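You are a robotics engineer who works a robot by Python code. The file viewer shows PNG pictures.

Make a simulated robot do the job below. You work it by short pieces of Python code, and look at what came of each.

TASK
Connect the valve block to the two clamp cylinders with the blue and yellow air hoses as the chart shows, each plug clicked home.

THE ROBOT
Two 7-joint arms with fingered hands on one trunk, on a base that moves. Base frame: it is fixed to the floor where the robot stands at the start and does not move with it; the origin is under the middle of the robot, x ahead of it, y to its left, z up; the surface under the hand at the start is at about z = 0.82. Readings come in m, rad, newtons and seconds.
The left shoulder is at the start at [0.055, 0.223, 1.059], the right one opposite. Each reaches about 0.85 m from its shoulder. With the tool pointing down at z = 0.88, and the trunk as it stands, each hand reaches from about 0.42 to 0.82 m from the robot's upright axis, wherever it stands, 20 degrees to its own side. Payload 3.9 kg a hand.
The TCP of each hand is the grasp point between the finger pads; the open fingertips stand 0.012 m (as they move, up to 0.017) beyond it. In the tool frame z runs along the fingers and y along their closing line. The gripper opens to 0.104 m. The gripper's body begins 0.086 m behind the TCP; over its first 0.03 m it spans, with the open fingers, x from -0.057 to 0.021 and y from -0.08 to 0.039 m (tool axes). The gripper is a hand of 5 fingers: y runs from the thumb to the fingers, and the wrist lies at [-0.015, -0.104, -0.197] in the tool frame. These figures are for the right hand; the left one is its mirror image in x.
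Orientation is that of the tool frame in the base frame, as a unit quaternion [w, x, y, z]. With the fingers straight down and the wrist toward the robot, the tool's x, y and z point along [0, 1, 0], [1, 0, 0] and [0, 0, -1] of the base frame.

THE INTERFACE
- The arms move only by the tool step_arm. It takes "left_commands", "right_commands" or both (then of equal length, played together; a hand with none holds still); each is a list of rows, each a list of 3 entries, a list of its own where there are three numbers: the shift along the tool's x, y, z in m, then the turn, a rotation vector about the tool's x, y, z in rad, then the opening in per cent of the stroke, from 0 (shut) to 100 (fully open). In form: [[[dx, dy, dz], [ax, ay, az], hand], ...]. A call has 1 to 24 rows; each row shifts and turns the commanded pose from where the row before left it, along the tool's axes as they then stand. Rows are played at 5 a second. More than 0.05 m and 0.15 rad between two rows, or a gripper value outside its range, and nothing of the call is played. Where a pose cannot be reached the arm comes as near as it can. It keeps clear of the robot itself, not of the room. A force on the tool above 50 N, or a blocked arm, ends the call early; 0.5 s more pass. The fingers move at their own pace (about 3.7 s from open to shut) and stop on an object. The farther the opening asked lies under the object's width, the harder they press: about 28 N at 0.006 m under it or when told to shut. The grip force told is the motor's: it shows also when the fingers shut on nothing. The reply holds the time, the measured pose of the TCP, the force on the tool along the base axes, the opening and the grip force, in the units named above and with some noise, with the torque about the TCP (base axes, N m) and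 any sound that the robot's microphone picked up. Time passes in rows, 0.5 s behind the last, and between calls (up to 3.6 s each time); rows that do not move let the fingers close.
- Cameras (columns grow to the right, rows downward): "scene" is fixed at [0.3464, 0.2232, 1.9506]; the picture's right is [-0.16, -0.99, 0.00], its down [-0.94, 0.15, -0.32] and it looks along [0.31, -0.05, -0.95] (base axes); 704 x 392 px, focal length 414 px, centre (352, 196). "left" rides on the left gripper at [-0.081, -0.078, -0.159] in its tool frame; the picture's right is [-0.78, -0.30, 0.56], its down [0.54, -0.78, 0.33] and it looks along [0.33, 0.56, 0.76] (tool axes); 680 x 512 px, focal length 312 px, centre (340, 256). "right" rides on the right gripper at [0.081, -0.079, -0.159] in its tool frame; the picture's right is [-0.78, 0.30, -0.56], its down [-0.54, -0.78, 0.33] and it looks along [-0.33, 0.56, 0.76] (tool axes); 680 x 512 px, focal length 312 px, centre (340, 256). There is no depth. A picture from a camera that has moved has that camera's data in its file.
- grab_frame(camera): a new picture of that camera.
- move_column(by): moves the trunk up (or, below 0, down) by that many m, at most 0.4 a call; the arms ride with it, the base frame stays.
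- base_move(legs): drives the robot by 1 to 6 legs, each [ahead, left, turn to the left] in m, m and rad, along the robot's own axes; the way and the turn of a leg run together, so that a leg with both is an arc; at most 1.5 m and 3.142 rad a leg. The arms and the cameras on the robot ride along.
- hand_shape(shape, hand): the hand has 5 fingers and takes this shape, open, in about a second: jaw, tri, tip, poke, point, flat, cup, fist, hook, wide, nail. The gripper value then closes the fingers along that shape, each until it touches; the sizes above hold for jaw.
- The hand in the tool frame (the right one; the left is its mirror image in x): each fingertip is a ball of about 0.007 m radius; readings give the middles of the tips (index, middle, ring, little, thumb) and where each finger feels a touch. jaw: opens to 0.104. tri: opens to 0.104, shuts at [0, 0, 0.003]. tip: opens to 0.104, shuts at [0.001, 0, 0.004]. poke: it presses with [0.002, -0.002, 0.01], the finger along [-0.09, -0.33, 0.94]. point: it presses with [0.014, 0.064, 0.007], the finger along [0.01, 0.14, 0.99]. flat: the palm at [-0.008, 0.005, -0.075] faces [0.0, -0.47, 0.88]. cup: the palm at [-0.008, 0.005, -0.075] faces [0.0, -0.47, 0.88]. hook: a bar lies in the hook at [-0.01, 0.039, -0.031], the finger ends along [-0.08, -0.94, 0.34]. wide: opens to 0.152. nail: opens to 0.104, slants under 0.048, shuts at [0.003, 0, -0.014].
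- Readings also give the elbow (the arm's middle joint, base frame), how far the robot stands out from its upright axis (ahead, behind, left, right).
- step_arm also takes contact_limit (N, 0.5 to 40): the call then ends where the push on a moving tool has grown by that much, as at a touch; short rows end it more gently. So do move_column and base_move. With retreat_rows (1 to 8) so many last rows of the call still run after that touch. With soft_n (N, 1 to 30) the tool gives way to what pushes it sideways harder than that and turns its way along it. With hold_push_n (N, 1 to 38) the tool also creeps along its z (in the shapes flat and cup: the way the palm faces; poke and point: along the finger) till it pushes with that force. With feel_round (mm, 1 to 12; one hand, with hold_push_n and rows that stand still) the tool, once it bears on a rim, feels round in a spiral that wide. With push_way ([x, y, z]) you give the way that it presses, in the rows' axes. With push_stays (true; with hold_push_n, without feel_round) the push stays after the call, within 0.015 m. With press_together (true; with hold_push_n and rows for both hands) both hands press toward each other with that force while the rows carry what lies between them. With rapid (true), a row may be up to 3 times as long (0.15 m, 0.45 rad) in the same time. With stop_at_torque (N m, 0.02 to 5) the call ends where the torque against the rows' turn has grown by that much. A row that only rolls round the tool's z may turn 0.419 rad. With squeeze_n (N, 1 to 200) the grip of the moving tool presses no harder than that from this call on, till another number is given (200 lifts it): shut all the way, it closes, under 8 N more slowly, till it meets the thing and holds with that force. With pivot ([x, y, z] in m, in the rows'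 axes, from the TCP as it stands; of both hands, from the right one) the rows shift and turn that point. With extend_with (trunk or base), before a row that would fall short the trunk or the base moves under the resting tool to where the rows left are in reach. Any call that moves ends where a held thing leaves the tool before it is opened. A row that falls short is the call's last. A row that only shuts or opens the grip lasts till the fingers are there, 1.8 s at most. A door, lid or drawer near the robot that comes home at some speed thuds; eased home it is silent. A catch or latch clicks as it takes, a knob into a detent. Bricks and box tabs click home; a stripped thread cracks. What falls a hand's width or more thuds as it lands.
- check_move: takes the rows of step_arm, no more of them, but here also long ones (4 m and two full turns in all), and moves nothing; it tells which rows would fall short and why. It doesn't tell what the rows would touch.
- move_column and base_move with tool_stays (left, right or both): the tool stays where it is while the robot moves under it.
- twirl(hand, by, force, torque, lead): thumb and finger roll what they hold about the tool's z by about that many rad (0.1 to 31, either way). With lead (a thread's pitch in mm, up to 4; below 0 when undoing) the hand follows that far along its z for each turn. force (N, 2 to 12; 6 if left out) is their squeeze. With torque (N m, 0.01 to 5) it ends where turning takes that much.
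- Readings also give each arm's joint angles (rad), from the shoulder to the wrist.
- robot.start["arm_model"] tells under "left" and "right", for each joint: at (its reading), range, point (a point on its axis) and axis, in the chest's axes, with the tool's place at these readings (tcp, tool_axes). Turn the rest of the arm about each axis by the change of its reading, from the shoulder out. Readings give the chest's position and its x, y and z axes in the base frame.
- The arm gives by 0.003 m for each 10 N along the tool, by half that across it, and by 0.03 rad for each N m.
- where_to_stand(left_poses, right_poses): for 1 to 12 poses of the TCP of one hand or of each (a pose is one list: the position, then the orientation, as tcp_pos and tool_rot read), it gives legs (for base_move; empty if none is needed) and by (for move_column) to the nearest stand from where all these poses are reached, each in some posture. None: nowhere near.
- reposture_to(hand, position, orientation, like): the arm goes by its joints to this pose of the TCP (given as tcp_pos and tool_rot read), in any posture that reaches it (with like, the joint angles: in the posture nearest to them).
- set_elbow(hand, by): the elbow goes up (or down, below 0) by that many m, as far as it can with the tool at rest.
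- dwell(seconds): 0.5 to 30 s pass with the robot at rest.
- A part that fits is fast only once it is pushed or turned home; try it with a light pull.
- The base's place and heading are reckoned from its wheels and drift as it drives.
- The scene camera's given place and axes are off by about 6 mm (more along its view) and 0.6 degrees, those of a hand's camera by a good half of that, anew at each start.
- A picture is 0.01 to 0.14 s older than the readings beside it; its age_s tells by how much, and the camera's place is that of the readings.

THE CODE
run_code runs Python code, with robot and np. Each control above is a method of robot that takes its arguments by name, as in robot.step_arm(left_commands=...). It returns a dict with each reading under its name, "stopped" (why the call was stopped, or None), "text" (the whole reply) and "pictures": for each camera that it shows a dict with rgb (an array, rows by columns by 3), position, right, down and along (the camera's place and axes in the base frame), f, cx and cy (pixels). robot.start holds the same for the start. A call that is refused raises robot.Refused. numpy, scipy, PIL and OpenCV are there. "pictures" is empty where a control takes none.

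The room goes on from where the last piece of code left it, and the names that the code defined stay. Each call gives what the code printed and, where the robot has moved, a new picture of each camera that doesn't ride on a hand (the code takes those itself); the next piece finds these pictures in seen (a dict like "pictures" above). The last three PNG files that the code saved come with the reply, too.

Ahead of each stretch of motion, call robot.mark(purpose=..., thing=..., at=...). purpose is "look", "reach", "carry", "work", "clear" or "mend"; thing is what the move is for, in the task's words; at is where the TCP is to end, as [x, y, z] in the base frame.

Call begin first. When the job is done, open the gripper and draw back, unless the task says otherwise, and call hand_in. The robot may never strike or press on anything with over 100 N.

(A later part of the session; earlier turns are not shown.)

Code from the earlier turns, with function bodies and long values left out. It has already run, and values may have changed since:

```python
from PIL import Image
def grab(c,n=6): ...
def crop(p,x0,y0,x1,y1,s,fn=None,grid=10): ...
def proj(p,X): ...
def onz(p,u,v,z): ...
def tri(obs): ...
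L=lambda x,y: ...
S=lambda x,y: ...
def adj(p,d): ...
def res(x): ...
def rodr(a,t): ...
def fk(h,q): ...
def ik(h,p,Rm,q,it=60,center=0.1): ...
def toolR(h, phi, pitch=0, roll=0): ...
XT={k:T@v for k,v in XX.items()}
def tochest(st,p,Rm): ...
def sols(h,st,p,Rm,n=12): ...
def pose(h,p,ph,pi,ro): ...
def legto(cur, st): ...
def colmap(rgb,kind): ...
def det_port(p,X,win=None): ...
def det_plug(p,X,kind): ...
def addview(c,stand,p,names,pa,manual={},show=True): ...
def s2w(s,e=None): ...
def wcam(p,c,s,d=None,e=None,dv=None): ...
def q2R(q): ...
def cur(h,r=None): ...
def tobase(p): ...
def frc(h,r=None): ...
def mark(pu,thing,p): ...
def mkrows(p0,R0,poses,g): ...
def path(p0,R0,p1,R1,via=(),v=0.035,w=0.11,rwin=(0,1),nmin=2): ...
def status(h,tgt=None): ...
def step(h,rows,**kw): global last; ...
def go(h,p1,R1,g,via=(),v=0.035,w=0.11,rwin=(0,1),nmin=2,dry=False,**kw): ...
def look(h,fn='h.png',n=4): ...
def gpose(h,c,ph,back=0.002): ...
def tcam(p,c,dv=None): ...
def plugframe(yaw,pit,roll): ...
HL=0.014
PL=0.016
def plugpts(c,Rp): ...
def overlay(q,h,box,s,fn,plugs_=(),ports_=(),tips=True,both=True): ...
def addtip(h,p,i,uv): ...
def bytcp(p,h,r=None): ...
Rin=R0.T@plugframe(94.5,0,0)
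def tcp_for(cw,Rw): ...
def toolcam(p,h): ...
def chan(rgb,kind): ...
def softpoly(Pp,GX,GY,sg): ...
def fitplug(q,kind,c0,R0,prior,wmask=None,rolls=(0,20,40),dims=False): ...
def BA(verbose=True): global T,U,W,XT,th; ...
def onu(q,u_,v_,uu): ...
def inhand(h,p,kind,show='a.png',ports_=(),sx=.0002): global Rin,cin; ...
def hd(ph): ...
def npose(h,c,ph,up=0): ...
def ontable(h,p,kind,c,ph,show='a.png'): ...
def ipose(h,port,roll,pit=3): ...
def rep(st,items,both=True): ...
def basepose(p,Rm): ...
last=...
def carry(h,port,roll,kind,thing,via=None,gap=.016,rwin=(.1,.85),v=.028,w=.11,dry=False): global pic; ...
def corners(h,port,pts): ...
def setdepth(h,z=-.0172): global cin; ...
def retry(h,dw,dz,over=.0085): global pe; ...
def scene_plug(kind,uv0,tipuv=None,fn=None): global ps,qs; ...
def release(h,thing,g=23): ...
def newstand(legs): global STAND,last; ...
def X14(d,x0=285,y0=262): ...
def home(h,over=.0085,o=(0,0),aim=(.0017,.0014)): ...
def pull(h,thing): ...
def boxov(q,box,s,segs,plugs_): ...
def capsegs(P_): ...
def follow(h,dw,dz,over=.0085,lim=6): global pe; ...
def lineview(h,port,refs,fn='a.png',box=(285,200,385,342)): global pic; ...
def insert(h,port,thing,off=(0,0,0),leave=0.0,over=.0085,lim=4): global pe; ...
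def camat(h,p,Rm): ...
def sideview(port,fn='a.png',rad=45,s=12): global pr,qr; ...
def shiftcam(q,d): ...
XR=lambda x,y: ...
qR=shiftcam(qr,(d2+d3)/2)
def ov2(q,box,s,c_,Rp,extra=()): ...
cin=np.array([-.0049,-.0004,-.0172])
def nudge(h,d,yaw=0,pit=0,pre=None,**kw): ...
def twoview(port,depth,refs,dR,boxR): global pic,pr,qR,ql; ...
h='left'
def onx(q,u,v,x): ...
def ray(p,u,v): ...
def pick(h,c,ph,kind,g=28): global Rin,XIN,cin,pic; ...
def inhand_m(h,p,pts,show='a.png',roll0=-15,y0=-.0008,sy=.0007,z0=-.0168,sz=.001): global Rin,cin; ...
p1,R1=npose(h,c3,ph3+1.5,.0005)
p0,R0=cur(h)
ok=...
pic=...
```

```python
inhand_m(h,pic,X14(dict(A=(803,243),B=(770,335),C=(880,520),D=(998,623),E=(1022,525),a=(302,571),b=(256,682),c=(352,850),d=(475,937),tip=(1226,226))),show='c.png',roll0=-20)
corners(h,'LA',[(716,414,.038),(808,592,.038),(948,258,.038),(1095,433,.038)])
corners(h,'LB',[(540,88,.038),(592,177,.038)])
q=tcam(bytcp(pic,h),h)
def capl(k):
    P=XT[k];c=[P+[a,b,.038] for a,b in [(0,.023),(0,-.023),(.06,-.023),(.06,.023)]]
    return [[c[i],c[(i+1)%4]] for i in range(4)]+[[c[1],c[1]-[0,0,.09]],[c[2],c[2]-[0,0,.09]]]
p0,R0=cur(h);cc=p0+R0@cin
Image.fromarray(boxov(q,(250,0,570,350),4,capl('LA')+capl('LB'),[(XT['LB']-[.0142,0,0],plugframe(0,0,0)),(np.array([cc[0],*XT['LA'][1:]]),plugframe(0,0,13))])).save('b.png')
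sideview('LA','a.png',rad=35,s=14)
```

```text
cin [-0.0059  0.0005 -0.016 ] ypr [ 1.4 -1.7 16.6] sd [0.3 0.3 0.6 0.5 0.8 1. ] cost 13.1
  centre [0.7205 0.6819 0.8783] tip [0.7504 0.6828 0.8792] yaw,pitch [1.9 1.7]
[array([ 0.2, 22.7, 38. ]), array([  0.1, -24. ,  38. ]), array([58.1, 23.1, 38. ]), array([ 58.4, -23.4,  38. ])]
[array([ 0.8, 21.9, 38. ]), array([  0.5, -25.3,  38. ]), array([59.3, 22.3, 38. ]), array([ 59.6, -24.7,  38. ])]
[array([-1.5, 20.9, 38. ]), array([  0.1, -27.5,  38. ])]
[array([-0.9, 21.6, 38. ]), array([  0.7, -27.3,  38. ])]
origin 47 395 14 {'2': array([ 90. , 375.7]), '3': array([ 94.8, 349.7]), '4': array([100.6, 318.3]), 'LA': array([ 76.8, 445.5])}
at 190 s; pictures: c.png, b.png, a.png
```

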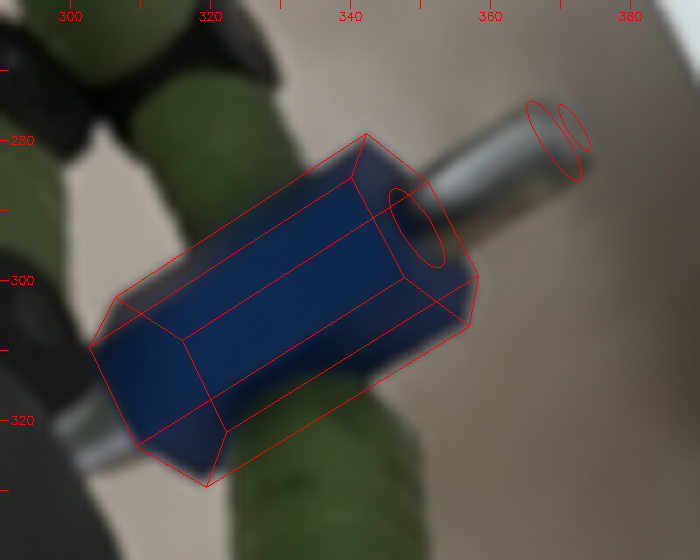

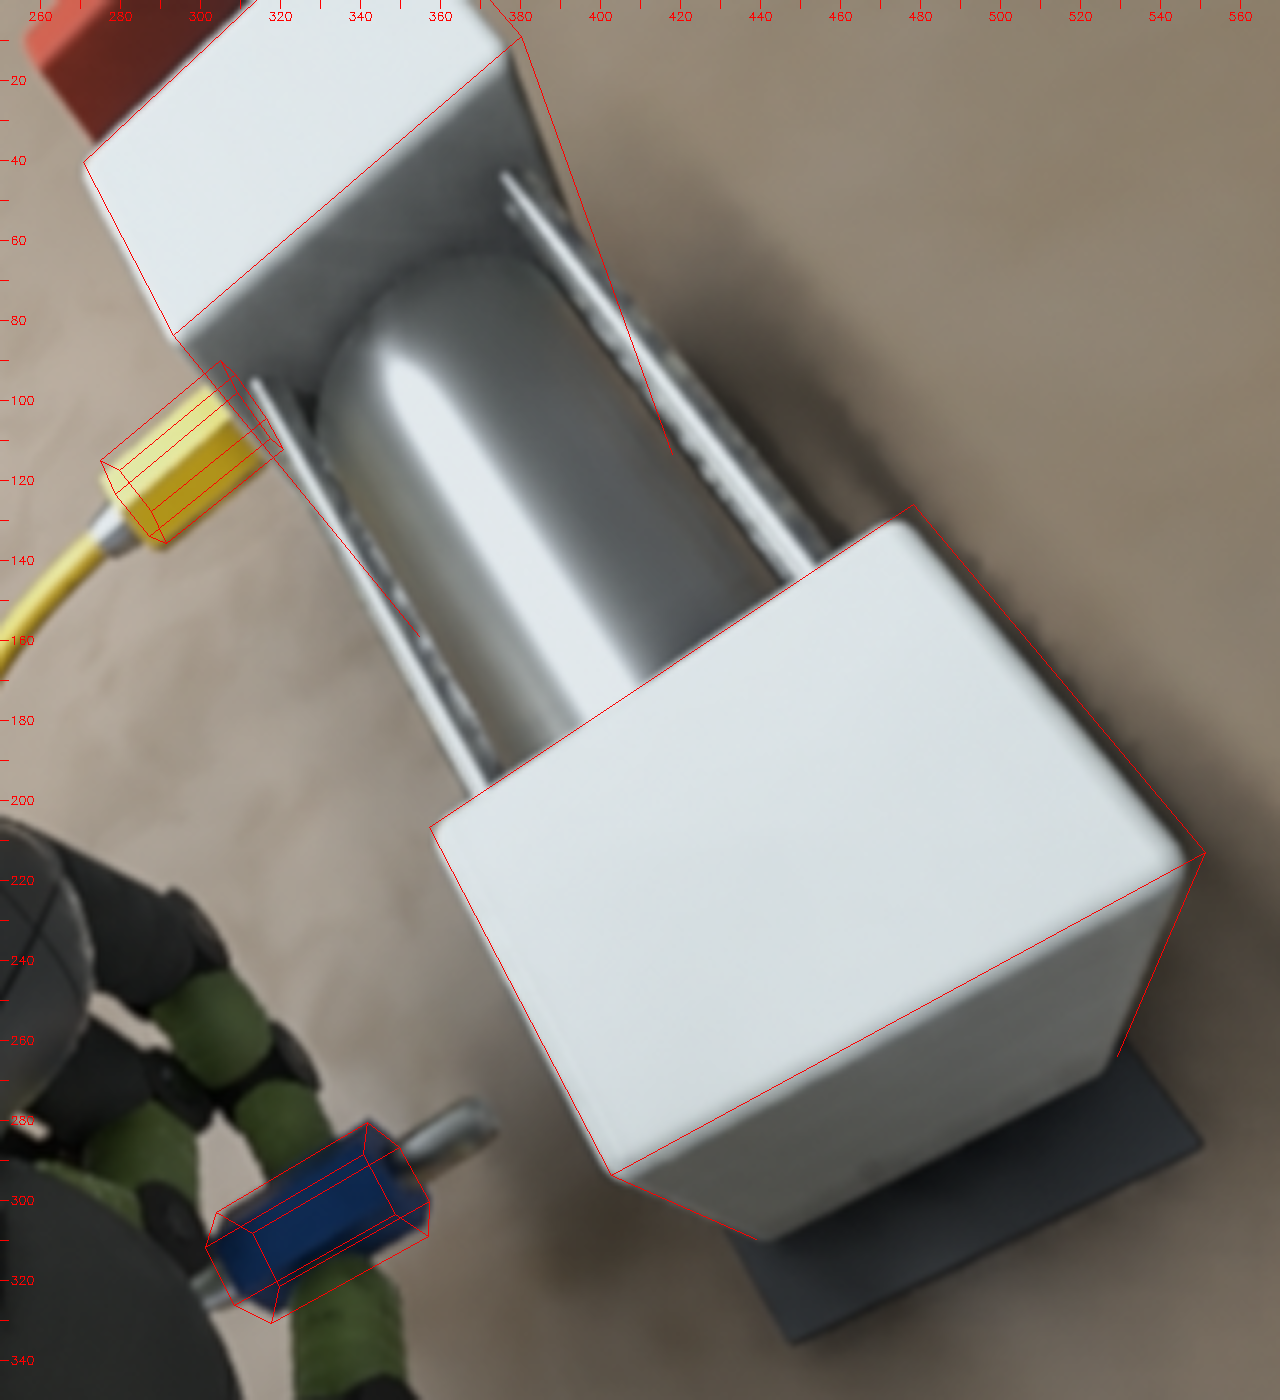

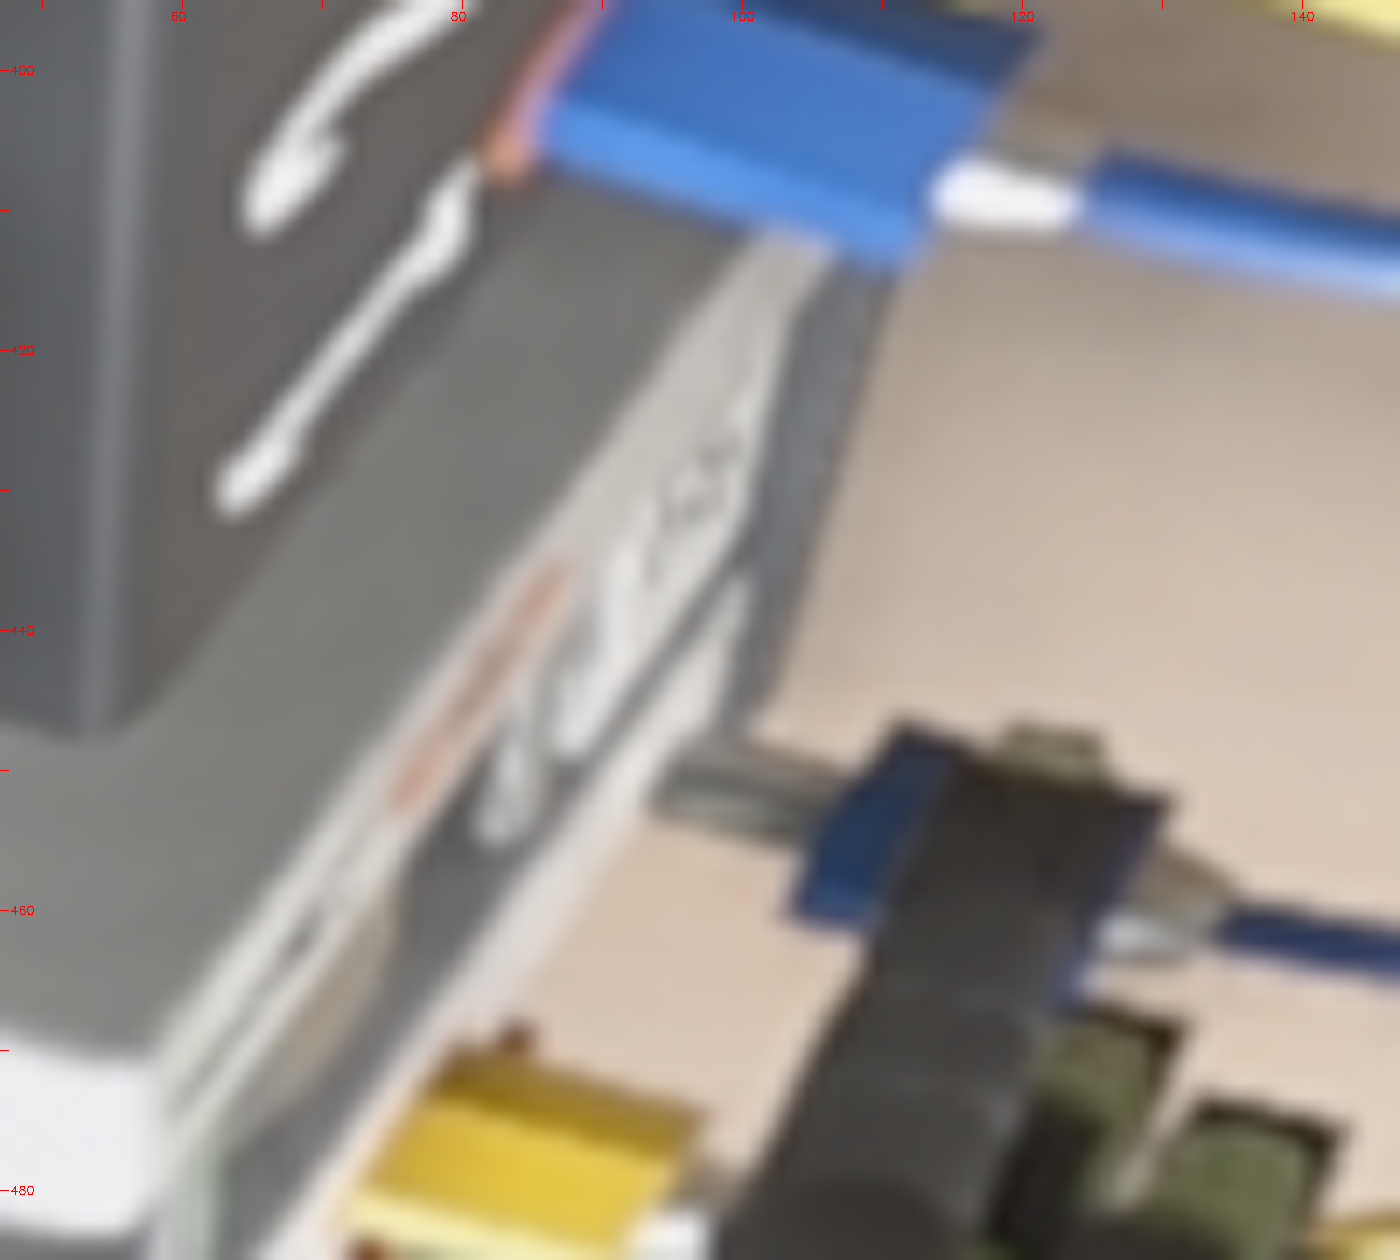

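```python
def onw(q,u,v,w):
    o,d=ray(q,u,v);return o+d*(w-o[1])/d[1]
def side(port,org,s,ring,pts):
    global qR
    f=lambda a:np.array(org)+np.array(a)/s
    qR=shiftcam(qr,f(ring)-proj(qr,XT[port]));print('shift',f(ring)-proj(qr,XT[port]))
    ql=tcam(bytcp(pic,h),h);p0,R0=cur(h);cc=p0+R0@cin;ax=R0@Rin[:,0]
    for k,(x,a) in pts.items():
        X=cc+ax*x;o,d=ray(qR,*f(a));o2=ql['position'];d2=(X-o2)/np.linalg.norm(X-o2)
        t=np.linalg.solve(np.stack([d[1:],-d2[1:]],1),(o2-o)[1:])
        print(k,'side',np.round(1000*(o+d*t[0]-XT[port]),1),'hand',np.round(1000*(o2+d2*t[1]-XT[port]),1),'model',np.round(1000*(X-XT[port]),1))
side('LA',(47,395),14,(482,688),dict(tip=(HL+PL,(665,765)),front=(HL,(842,818)),rear=(-HL,(1123,899))))
a=np.linspace(0,2*np.pi,30);circ=np.stack([0*a,np.cos(a),np.sin(a)],1)
def ov3(q,box,s,port,c_,Rp,extra=()):
    segs=[circ*rr+XT[port] for rr in (.004,.0117)]+[(circ*.0038+[x,0,0])@Rp.T+c_ for x in (HL,HL+PL-.0015)]
    return boxov(q,box,s,segs,[(c_,Rp),*extra])
Image.fromarray(ov3(qR,(60,420,140,495),18,'LA',XT['LA']-[.049,0,0],plugframe(0,0,7),[(XT['LB']-[.0142,0,0],plugframe(0,0,0))])).save('a.png')
```

```text
shift [ 4.6235 -1.3633]
tip side [-17.5   1.4   1. ] hand [-18.1   1.4   1. ] model [-18.7   2.2  -1.4]
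front side [-33.9   0.8   1. ] hand [-33.6   0.8   1. ] model [-34.6   1.7  -1.9]
rear side [-60.3  -0.3   0.7] hand [-60.8  -0.3   0.7] model [-62.6   0.8  -2.7]
at 190 s; pictures: a.png
```

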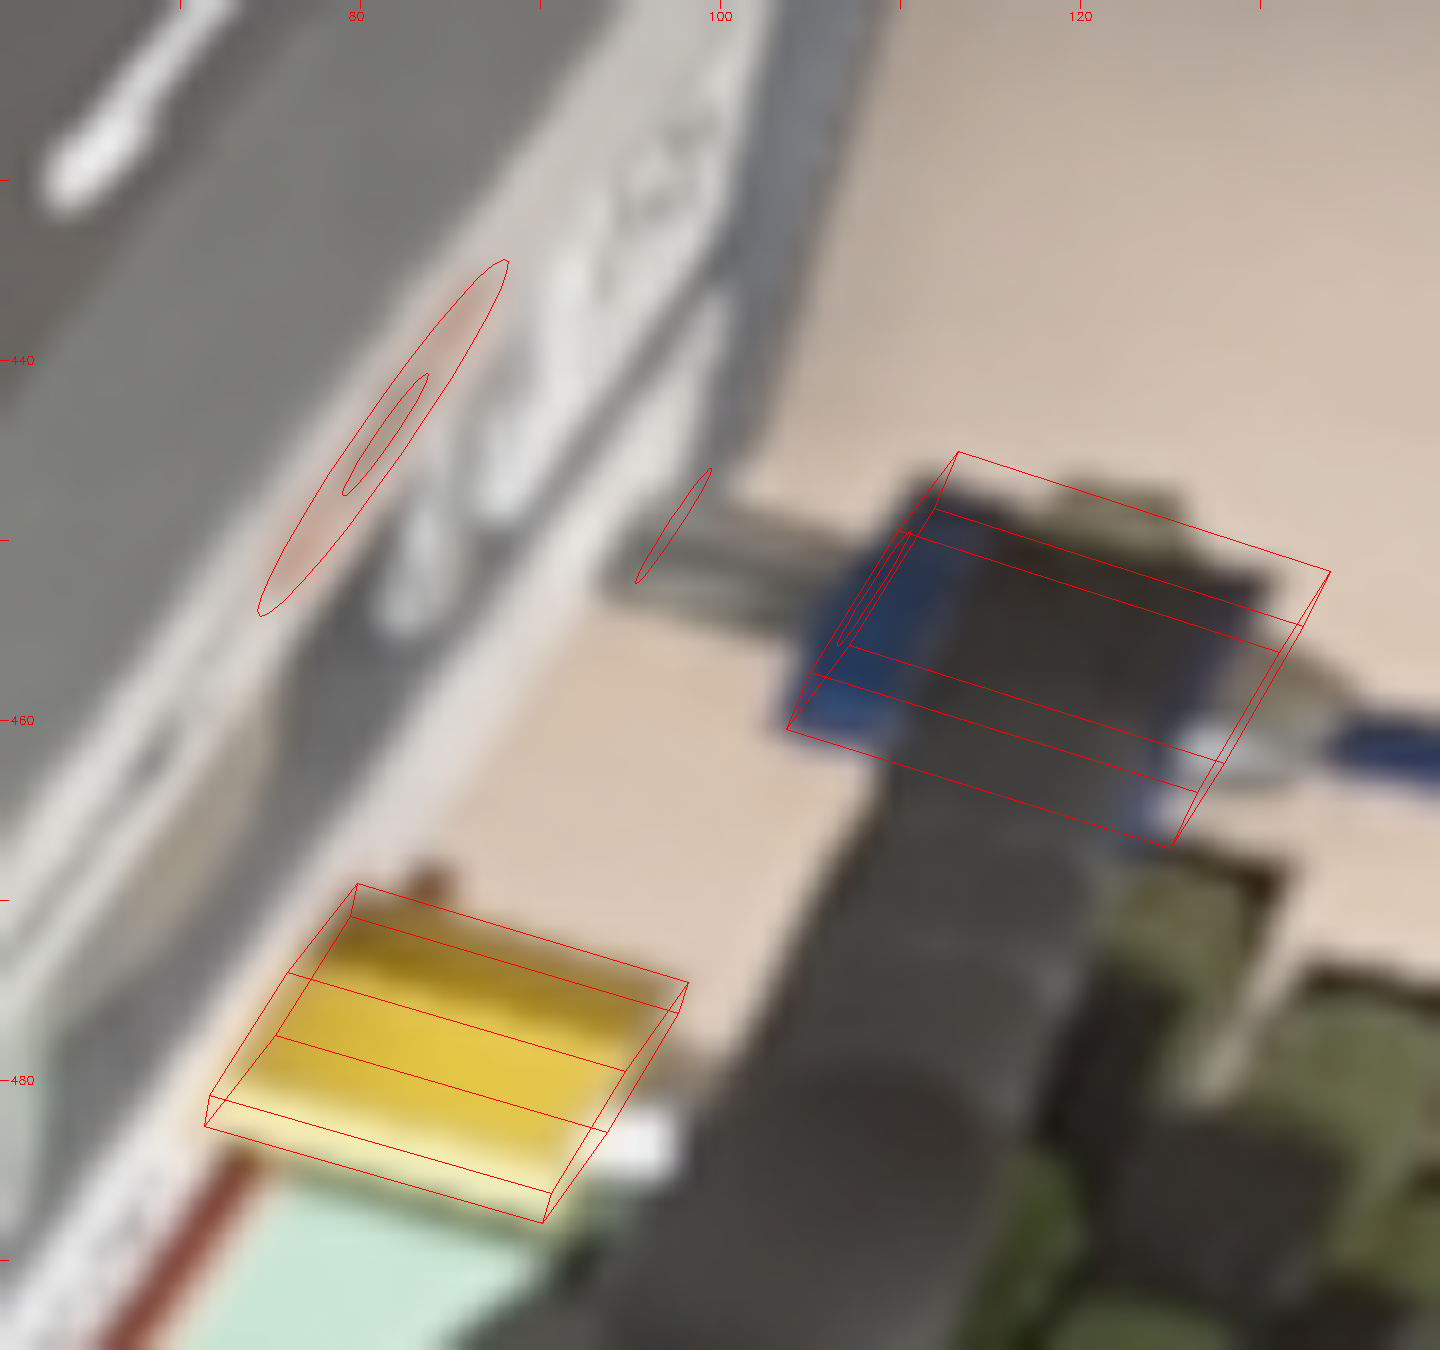

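```python
setdepth(h,-.0172);p0,R0=cur(h);pe=p0+[.0180+.0142,0,0]
mark('work','second blue hose plug into LEFT A',pe)
nudge(h,[.0155,-.0005,-.0008],yaw=-2)
def both(port,org=None,rad=35):
    global pic
    pic=grab(h,8);pg=dict(pic);pg['rgb']=(255*(pic['rgb']/255.)**.6).astype(np.uint8)
    q=tcam(bytcp(pg,h),h);p0,R0=cur(h);cc=p0+R0@cin
    return q,cc
q,cc=both('LA')
Image.fromarray(boxov(q,(230,0,550,370),4,capl('LA')+capl('LB'),[(XT['LB']-[.0142,0,0],plugframe(0,0,0)),(np.array([cc[0],*XT['LA'][1:]]),plugframe(0,0,7))])).save('b.png')
crop(q,285,262,395,342,14,'c.png')
sideview('LA','a.png',rad=35,s=14)
```

```text
cin [-0.0065 -0.0001 -0.0172]
t 191.2 p [0.7311 0.6769 0.8626] F [ 0.2  0.4 -0.4] T [ 0.01 -0.04 -0.02] w 0.0093 g 13.8 stop None
   {'left_touch': [[-0.0035, 0.0068, -0.0138], None, None, None, [-0.0028, -0.0091, -0.0137]], "left joints allow a turn about the tool's z of": [2.618, -0.524]}
origin 47 395 14 {'2': array([ 89.9, 375.7]), '3': array([ 94.7, 349.7]), '4': array([100.5, 318.3]), 'LA': array([ 76.7, 445.6])}
at 192 s; pictures: scene, b.png, c.png, a.png
```

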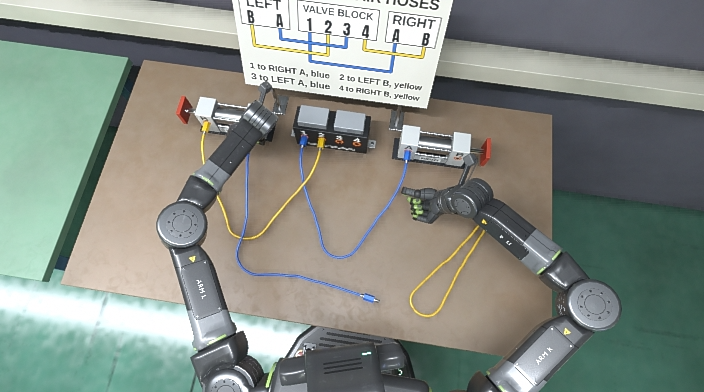

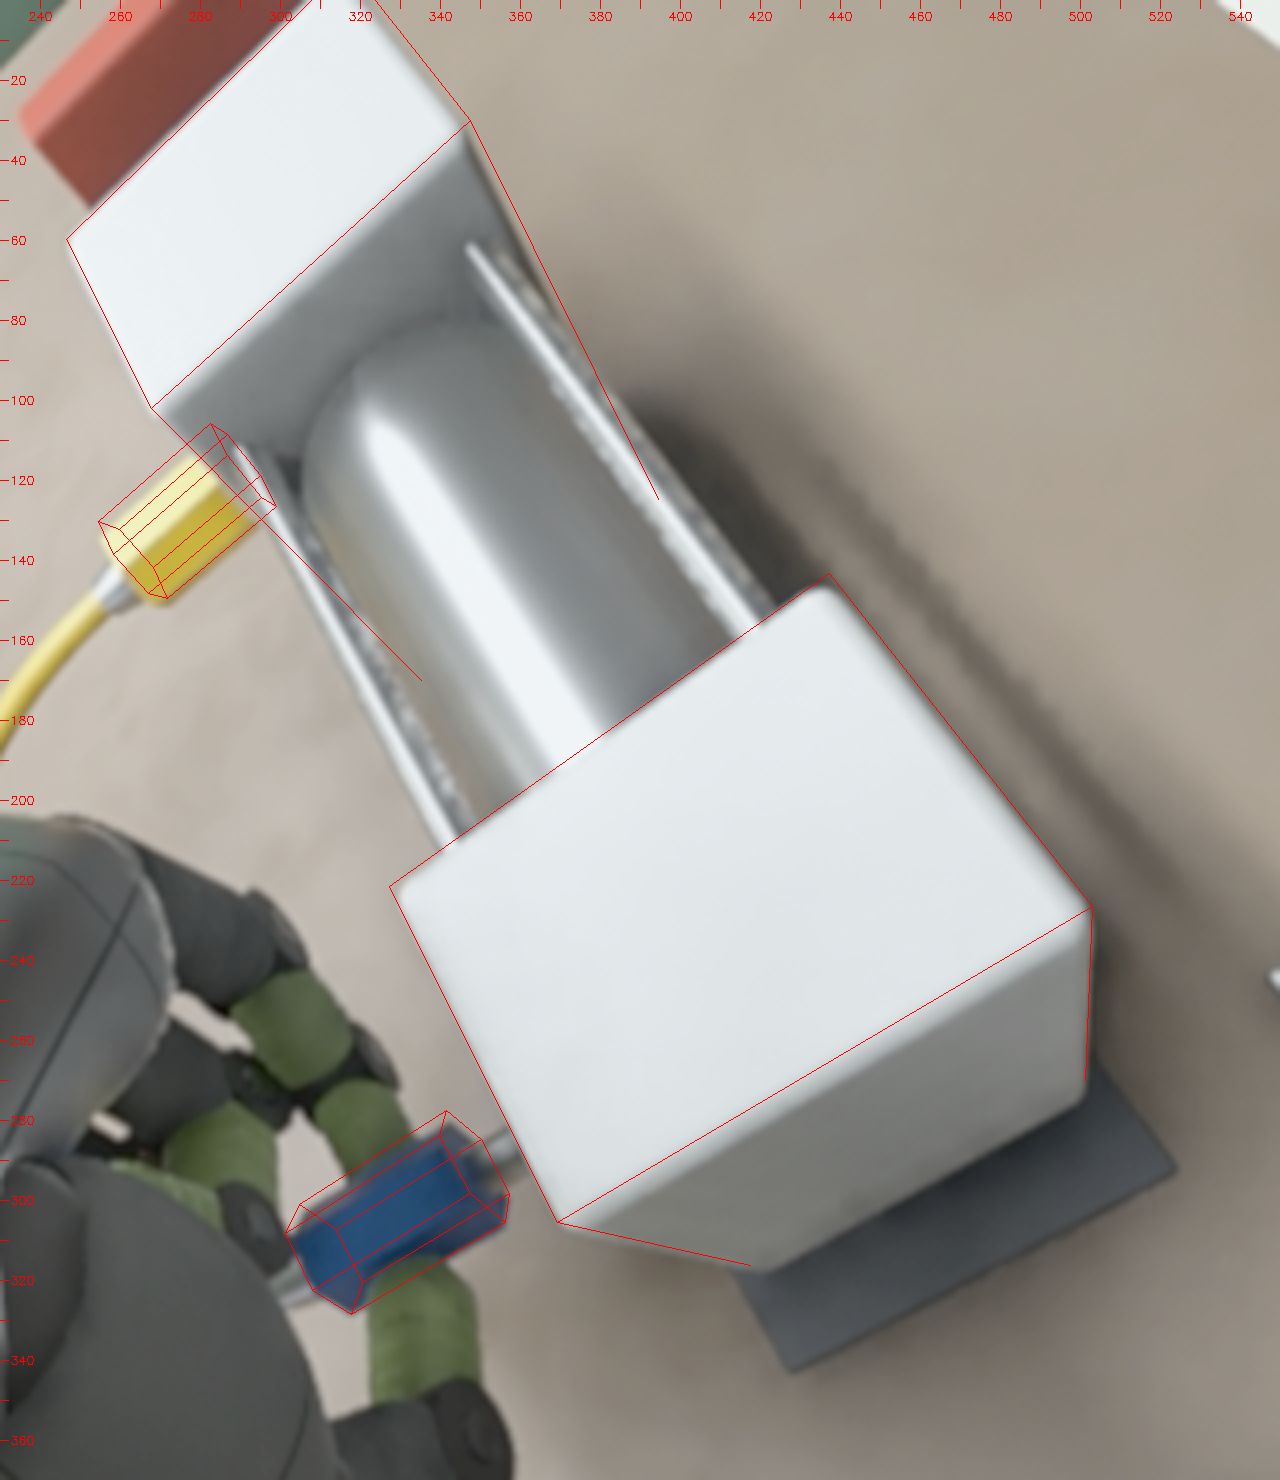

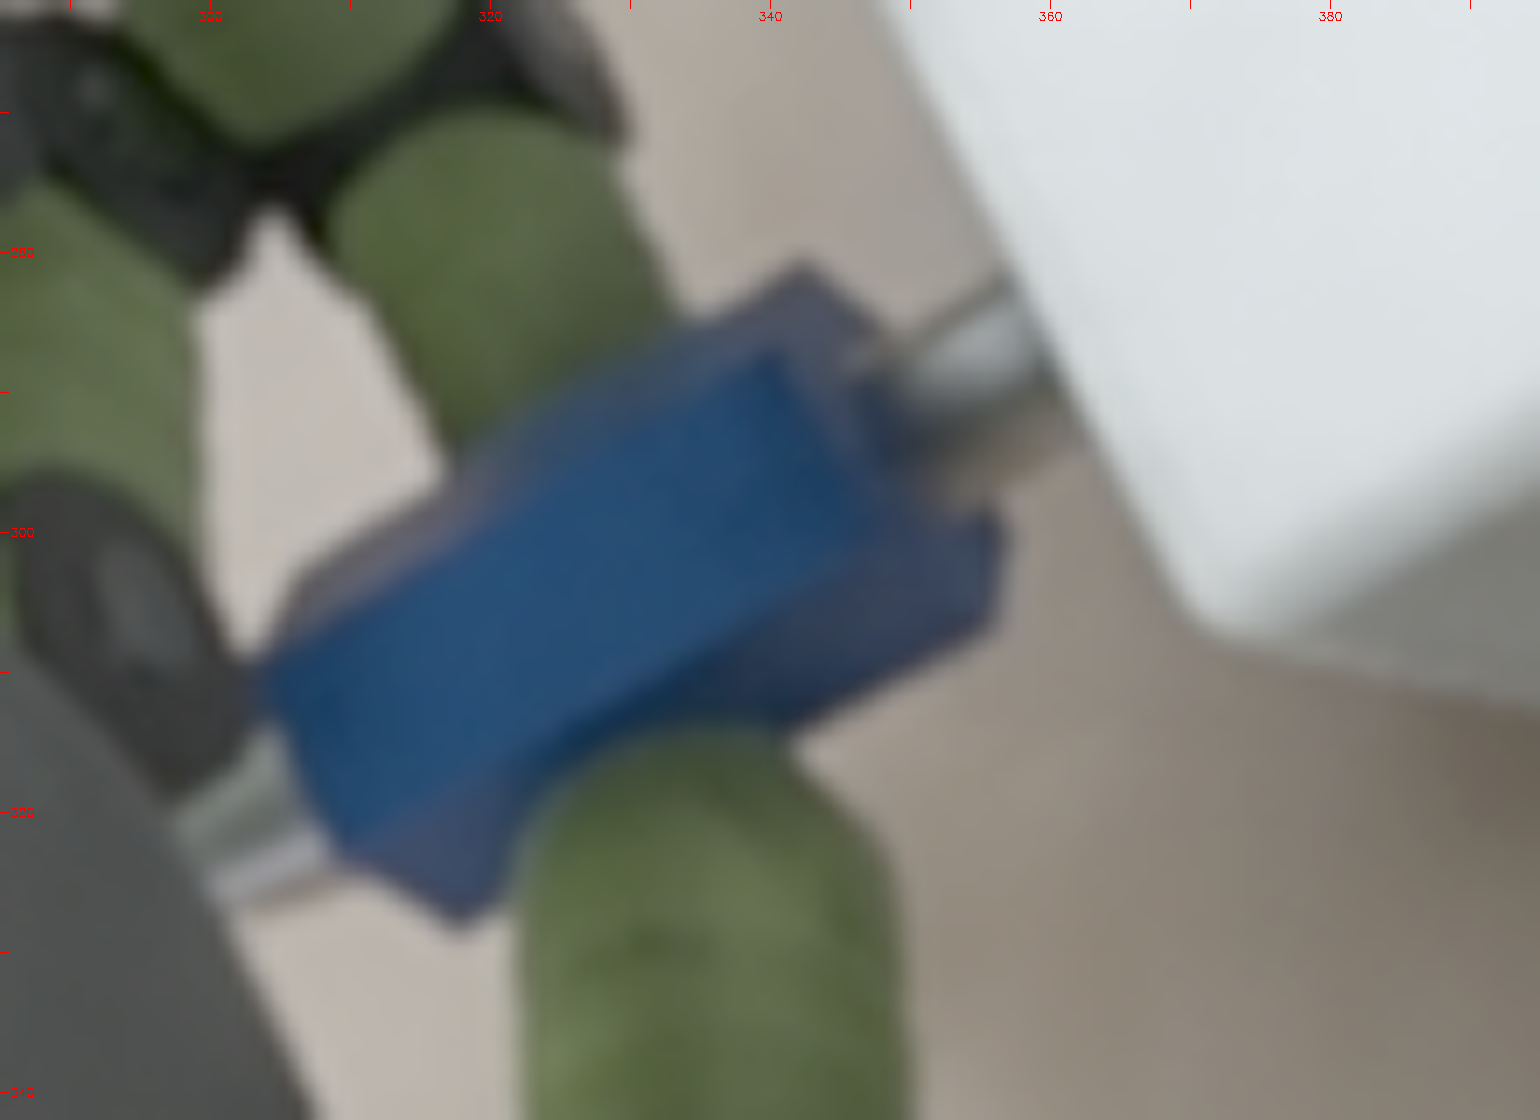

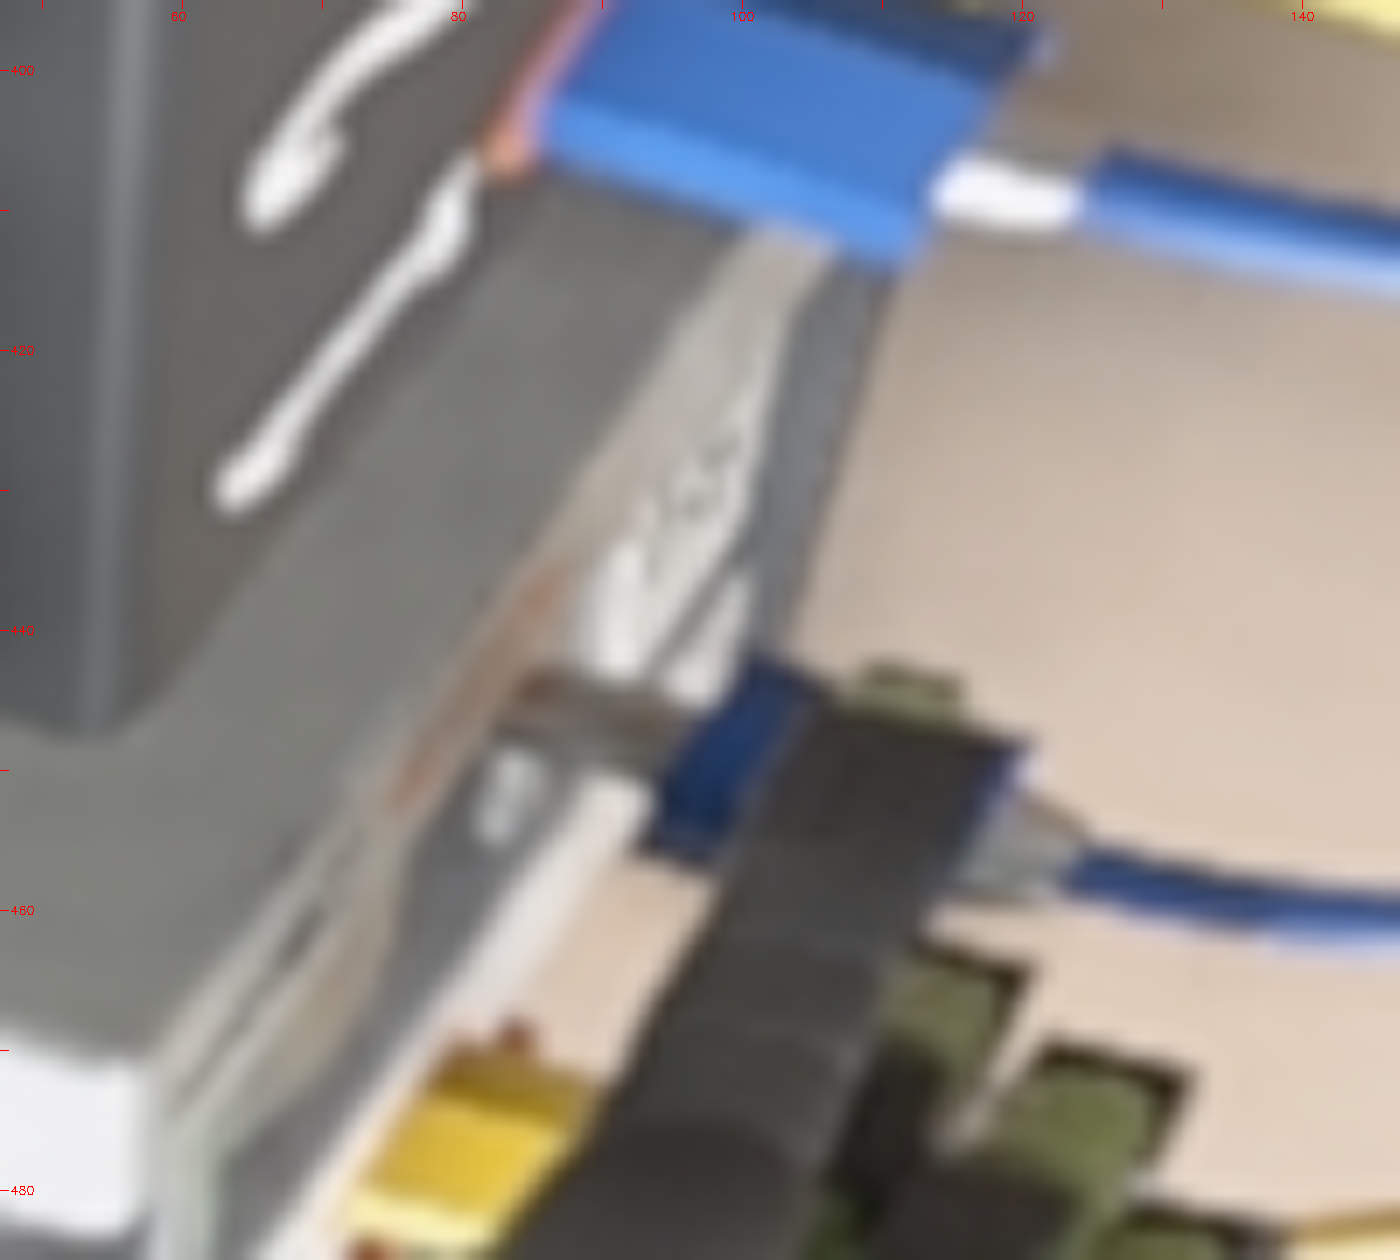

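```python
inhand_m(h,pic,X14(dict(A=(805,256),B=(770,348),C=(878,535),D=(996,633),E=(1016,530),a=(297,569),b=(251,680),c=(342,850),d=(462,941))),show=None,roll0=-20)
setdepth(h,-.0172)
side('LA',(47,395),14,(482,686),dict(tip=(HL+PL,(520,705)),front=(HL,(693,750)),rear=(-HL,(980,840))))
q=tcam(bytcp(pic,h),h)
print([np.round(1000*(onz(q,230+a/4,b/4,XT['LA'][2]+.038)-XT['LA']),1) for a,b in [(392,890),(562,1228),(825,580),(1095,912)]])
```

```text
cin [-0.0054  0.0006 -0.0159] ypr [ 0.4 -2.1 17.2] sd [0.4 0.3 0.6 0.5 0.8 1. ] cost 12.9
  centre [0.7356 0.6803 0.8784] tip [0.7656 0.6799 0.8791] yaw,pitch [-0.8  1.3]
cin [-0.0062 -0.0001 -0.0172]
shift [ 4.7038 -1.5533]
tip side [-4.  -1.6  0.9] hand [-2.6 -1.6  0.9] model [-2.9 -1.2 -0.1]
front side [-19.3  -1.2   0.1] hand [-18.7  -1.2   0.1] model [-18.9  -1.   -0.4]
rear side [-46.1  -1.    0. ] hand [-46.3  -1.    0. ] model [-46.8  -0.6  -1.1]
[array([ 0.1, 22.4, 38. ]), array([  0.2, -23.7,  38. ]), array([59.3, 22.7, 38. ]), array([ 59.9, -23.5,  38. ])]
at 192 s; pictures: none, as the robot has not moved
```

```python
p0,R0=cur(h);pe=p0+[.0028+.0142,0,0]
ok=follow(h,.0008,-.0002)
if ok: print('holds',pull(h,'blue hose plug in LEFT A'))
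sideview('LA','a.png',rad=35,s=10)
ps=grab('scene',4);qs=tcam(ps,'scene');crop(ps,170,90,470,360,4,'b.png')
```

```text
t 193.1 p [0.7373 0.6803 0.8622] F [-4.  -0.4 -1.2] T [-0.02 -0.04  0.05] w 0.0092 g 14.1 stop None
  err mm [-2.5  2.5 -0.2] deg [ 0.02 -0.04 -0.45] q [1.918, 0.55, -1.97, 0.923, 1.421, -1.529, 1.92]
   {'left_touch': [[-0.0045, 0.0067, -0.015], None, None, None, [-0.0029, -0.0084, -0.0143]], "left joints allow a turn about the tool's z of": [2.618, -0.349]}
depth 0.0034604711388101055
origin 47 395 10 {'2': array([ 89.9, 375.4]), '3': array([ 94.7, 349.3]), '4': array([100.5, 317.8]), 'LA': array([ 76.7, 445.3])}
at 193 s; pictures: scene, a.png, b.png
```

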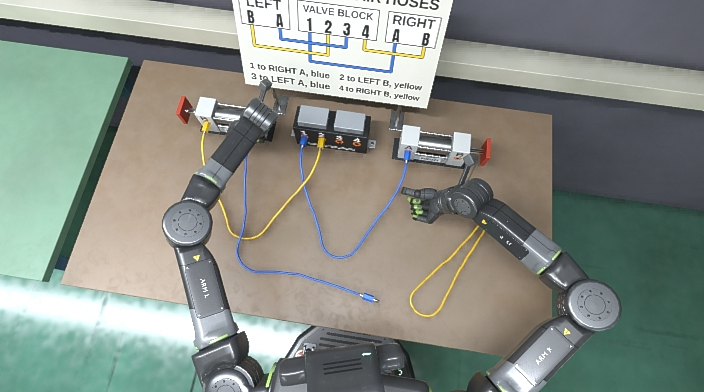

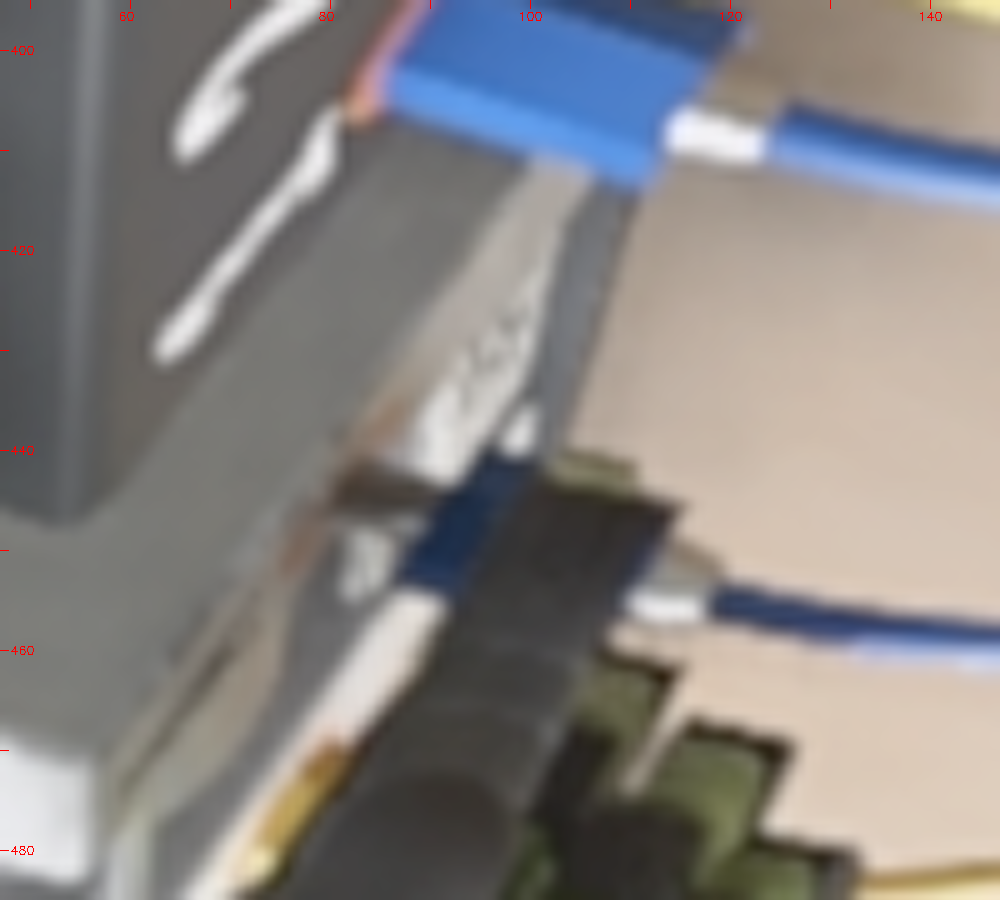

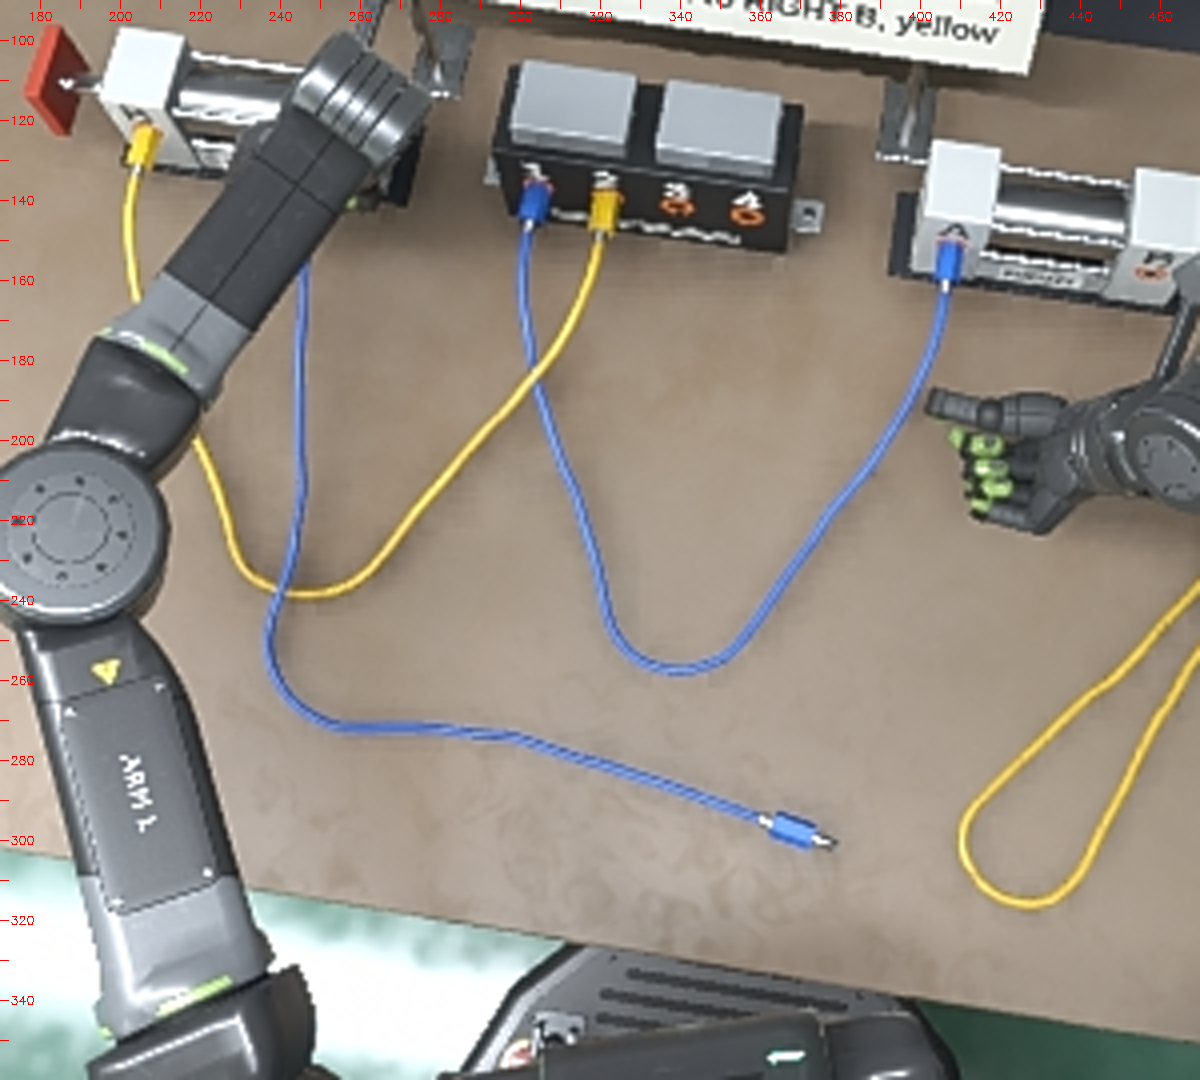

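```python
q,cc=both('LA')
Image.fromarray(boxov(q,(230,100,510,370),5,capl('LA')+capl('LB'),[(XT['LB']-[.0142,0,0],plugframe(0,0,0)),(np.array([cc[0],*XT['LA'][1:]]),plugframe(0,0,7))])).save('b.png')
```

```text
at 193 s; pictures: b.png
```

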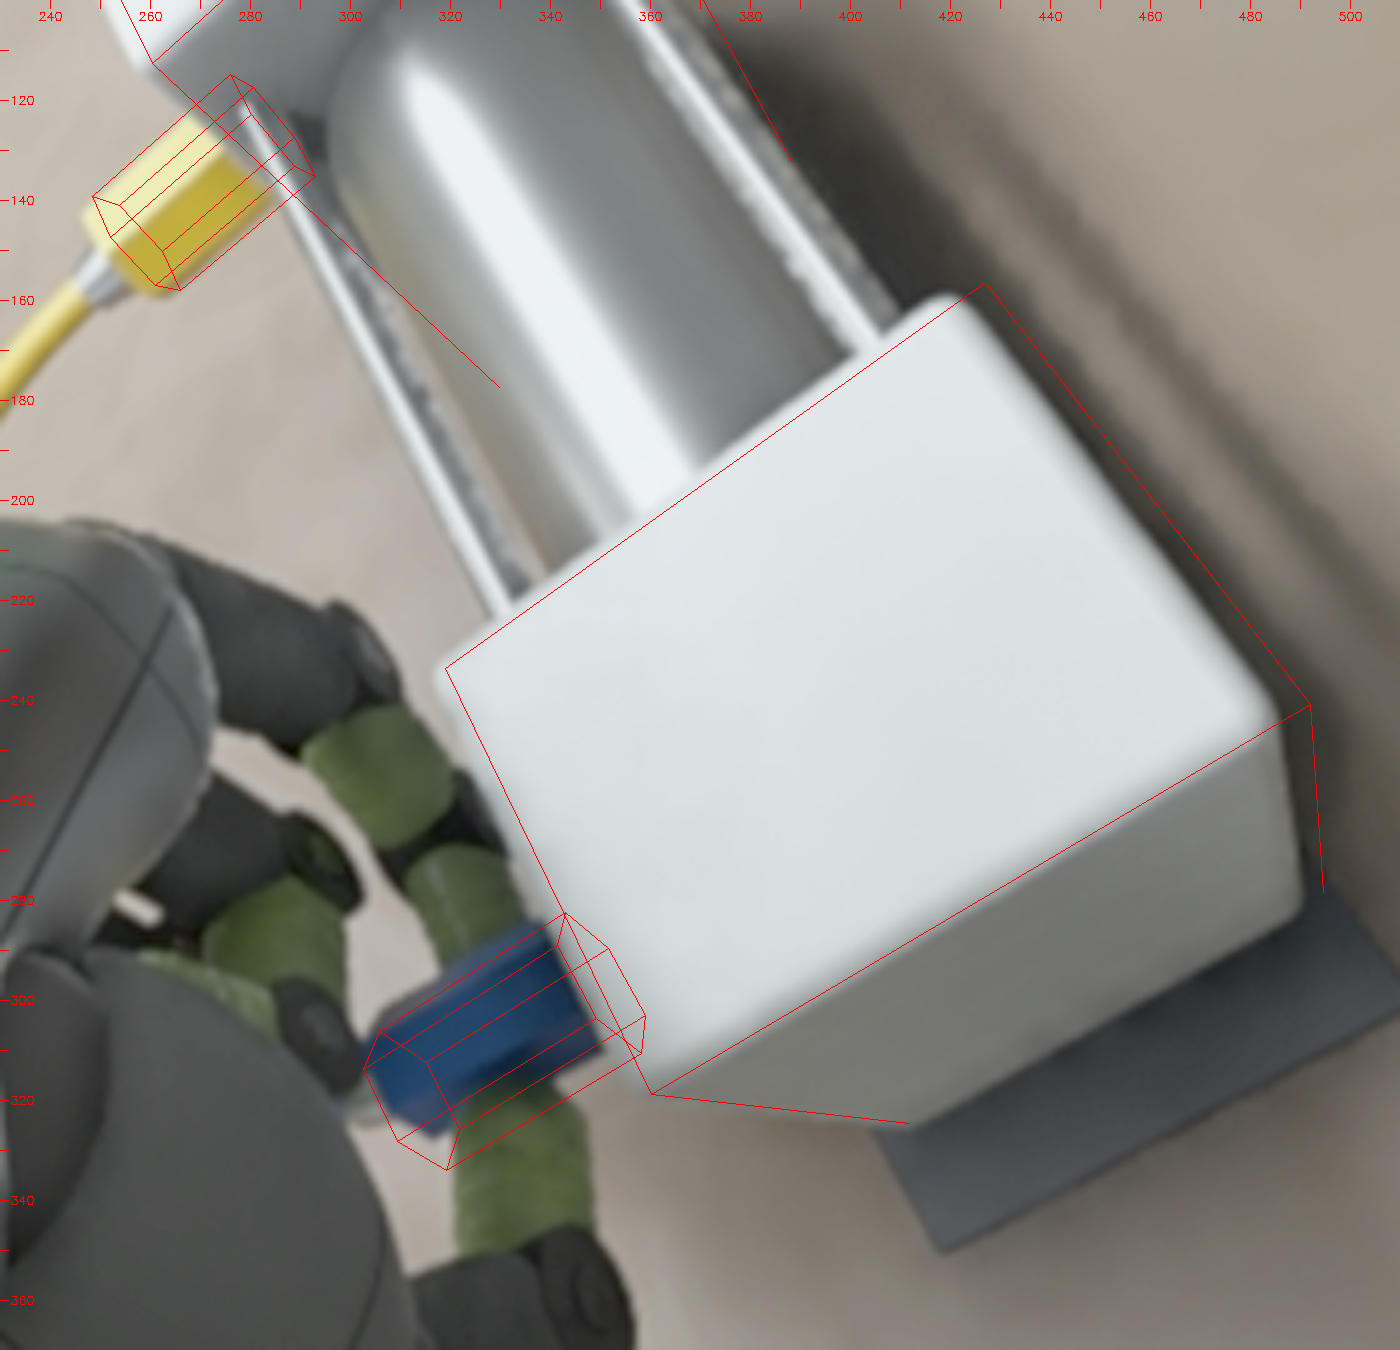

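```python
ok=home(h,.0085,(-.0012,-.0004))
if ok: print('holds',pull(h,'blue hose plug in LEFT A'))
sideview('LA','a.png',rad=35,s=10)
```

```text
t 195.6 p [0.7524 0.678  0.8629] F [-15.1  -0.7  -2.4] T [-0.   -0.21  0.13] w 0.0081 g 24.1 stop None
  err mm [4.3 0.3 0.5] deg [-0.03  0.14  0.33] q [1.885, 0.478, -1.955, 0.775, 1.426, -1.525, 1.852]
   {'left_touch': [[-0.0029, 0.0074, -0.014], None, None, None, [-0.0013, -0.0088, -0.0148]], "left joints allow a turn about the tool's z of": [2.443, -0.175], 'heard': 'snap'}
t 196.7 p [0.7488 0.676  0.8633] F [ 4.9  1.4 -0.3] T [-0.02  0.03 -0.05] w 0.0086 g 24.2 stop None
  err mm [ 0.8 -1.8  0.9] deg [ 0.05 -0.27 -0.45] q [1.902, 0.515, -1.953, 0.855, 1.415, -1.527, 1.888]
   {'left_touch': [[-0.0038, 0.0066, -0.0138], None, None, None, [-0.0031, -0.0086, -0.0152]], "left joints allow a turn about the tool's z of": [2.443, -0.349]}
holds True
origin 50 396 10 {'2': array([ 93.2, 376.9]), '3': array([ 98.3, 351.1]), '4': array([104.4, 319.9]), 'LA': array([ 79.5, 446.3])}
at 197 s; pictures: scene, a.png
```

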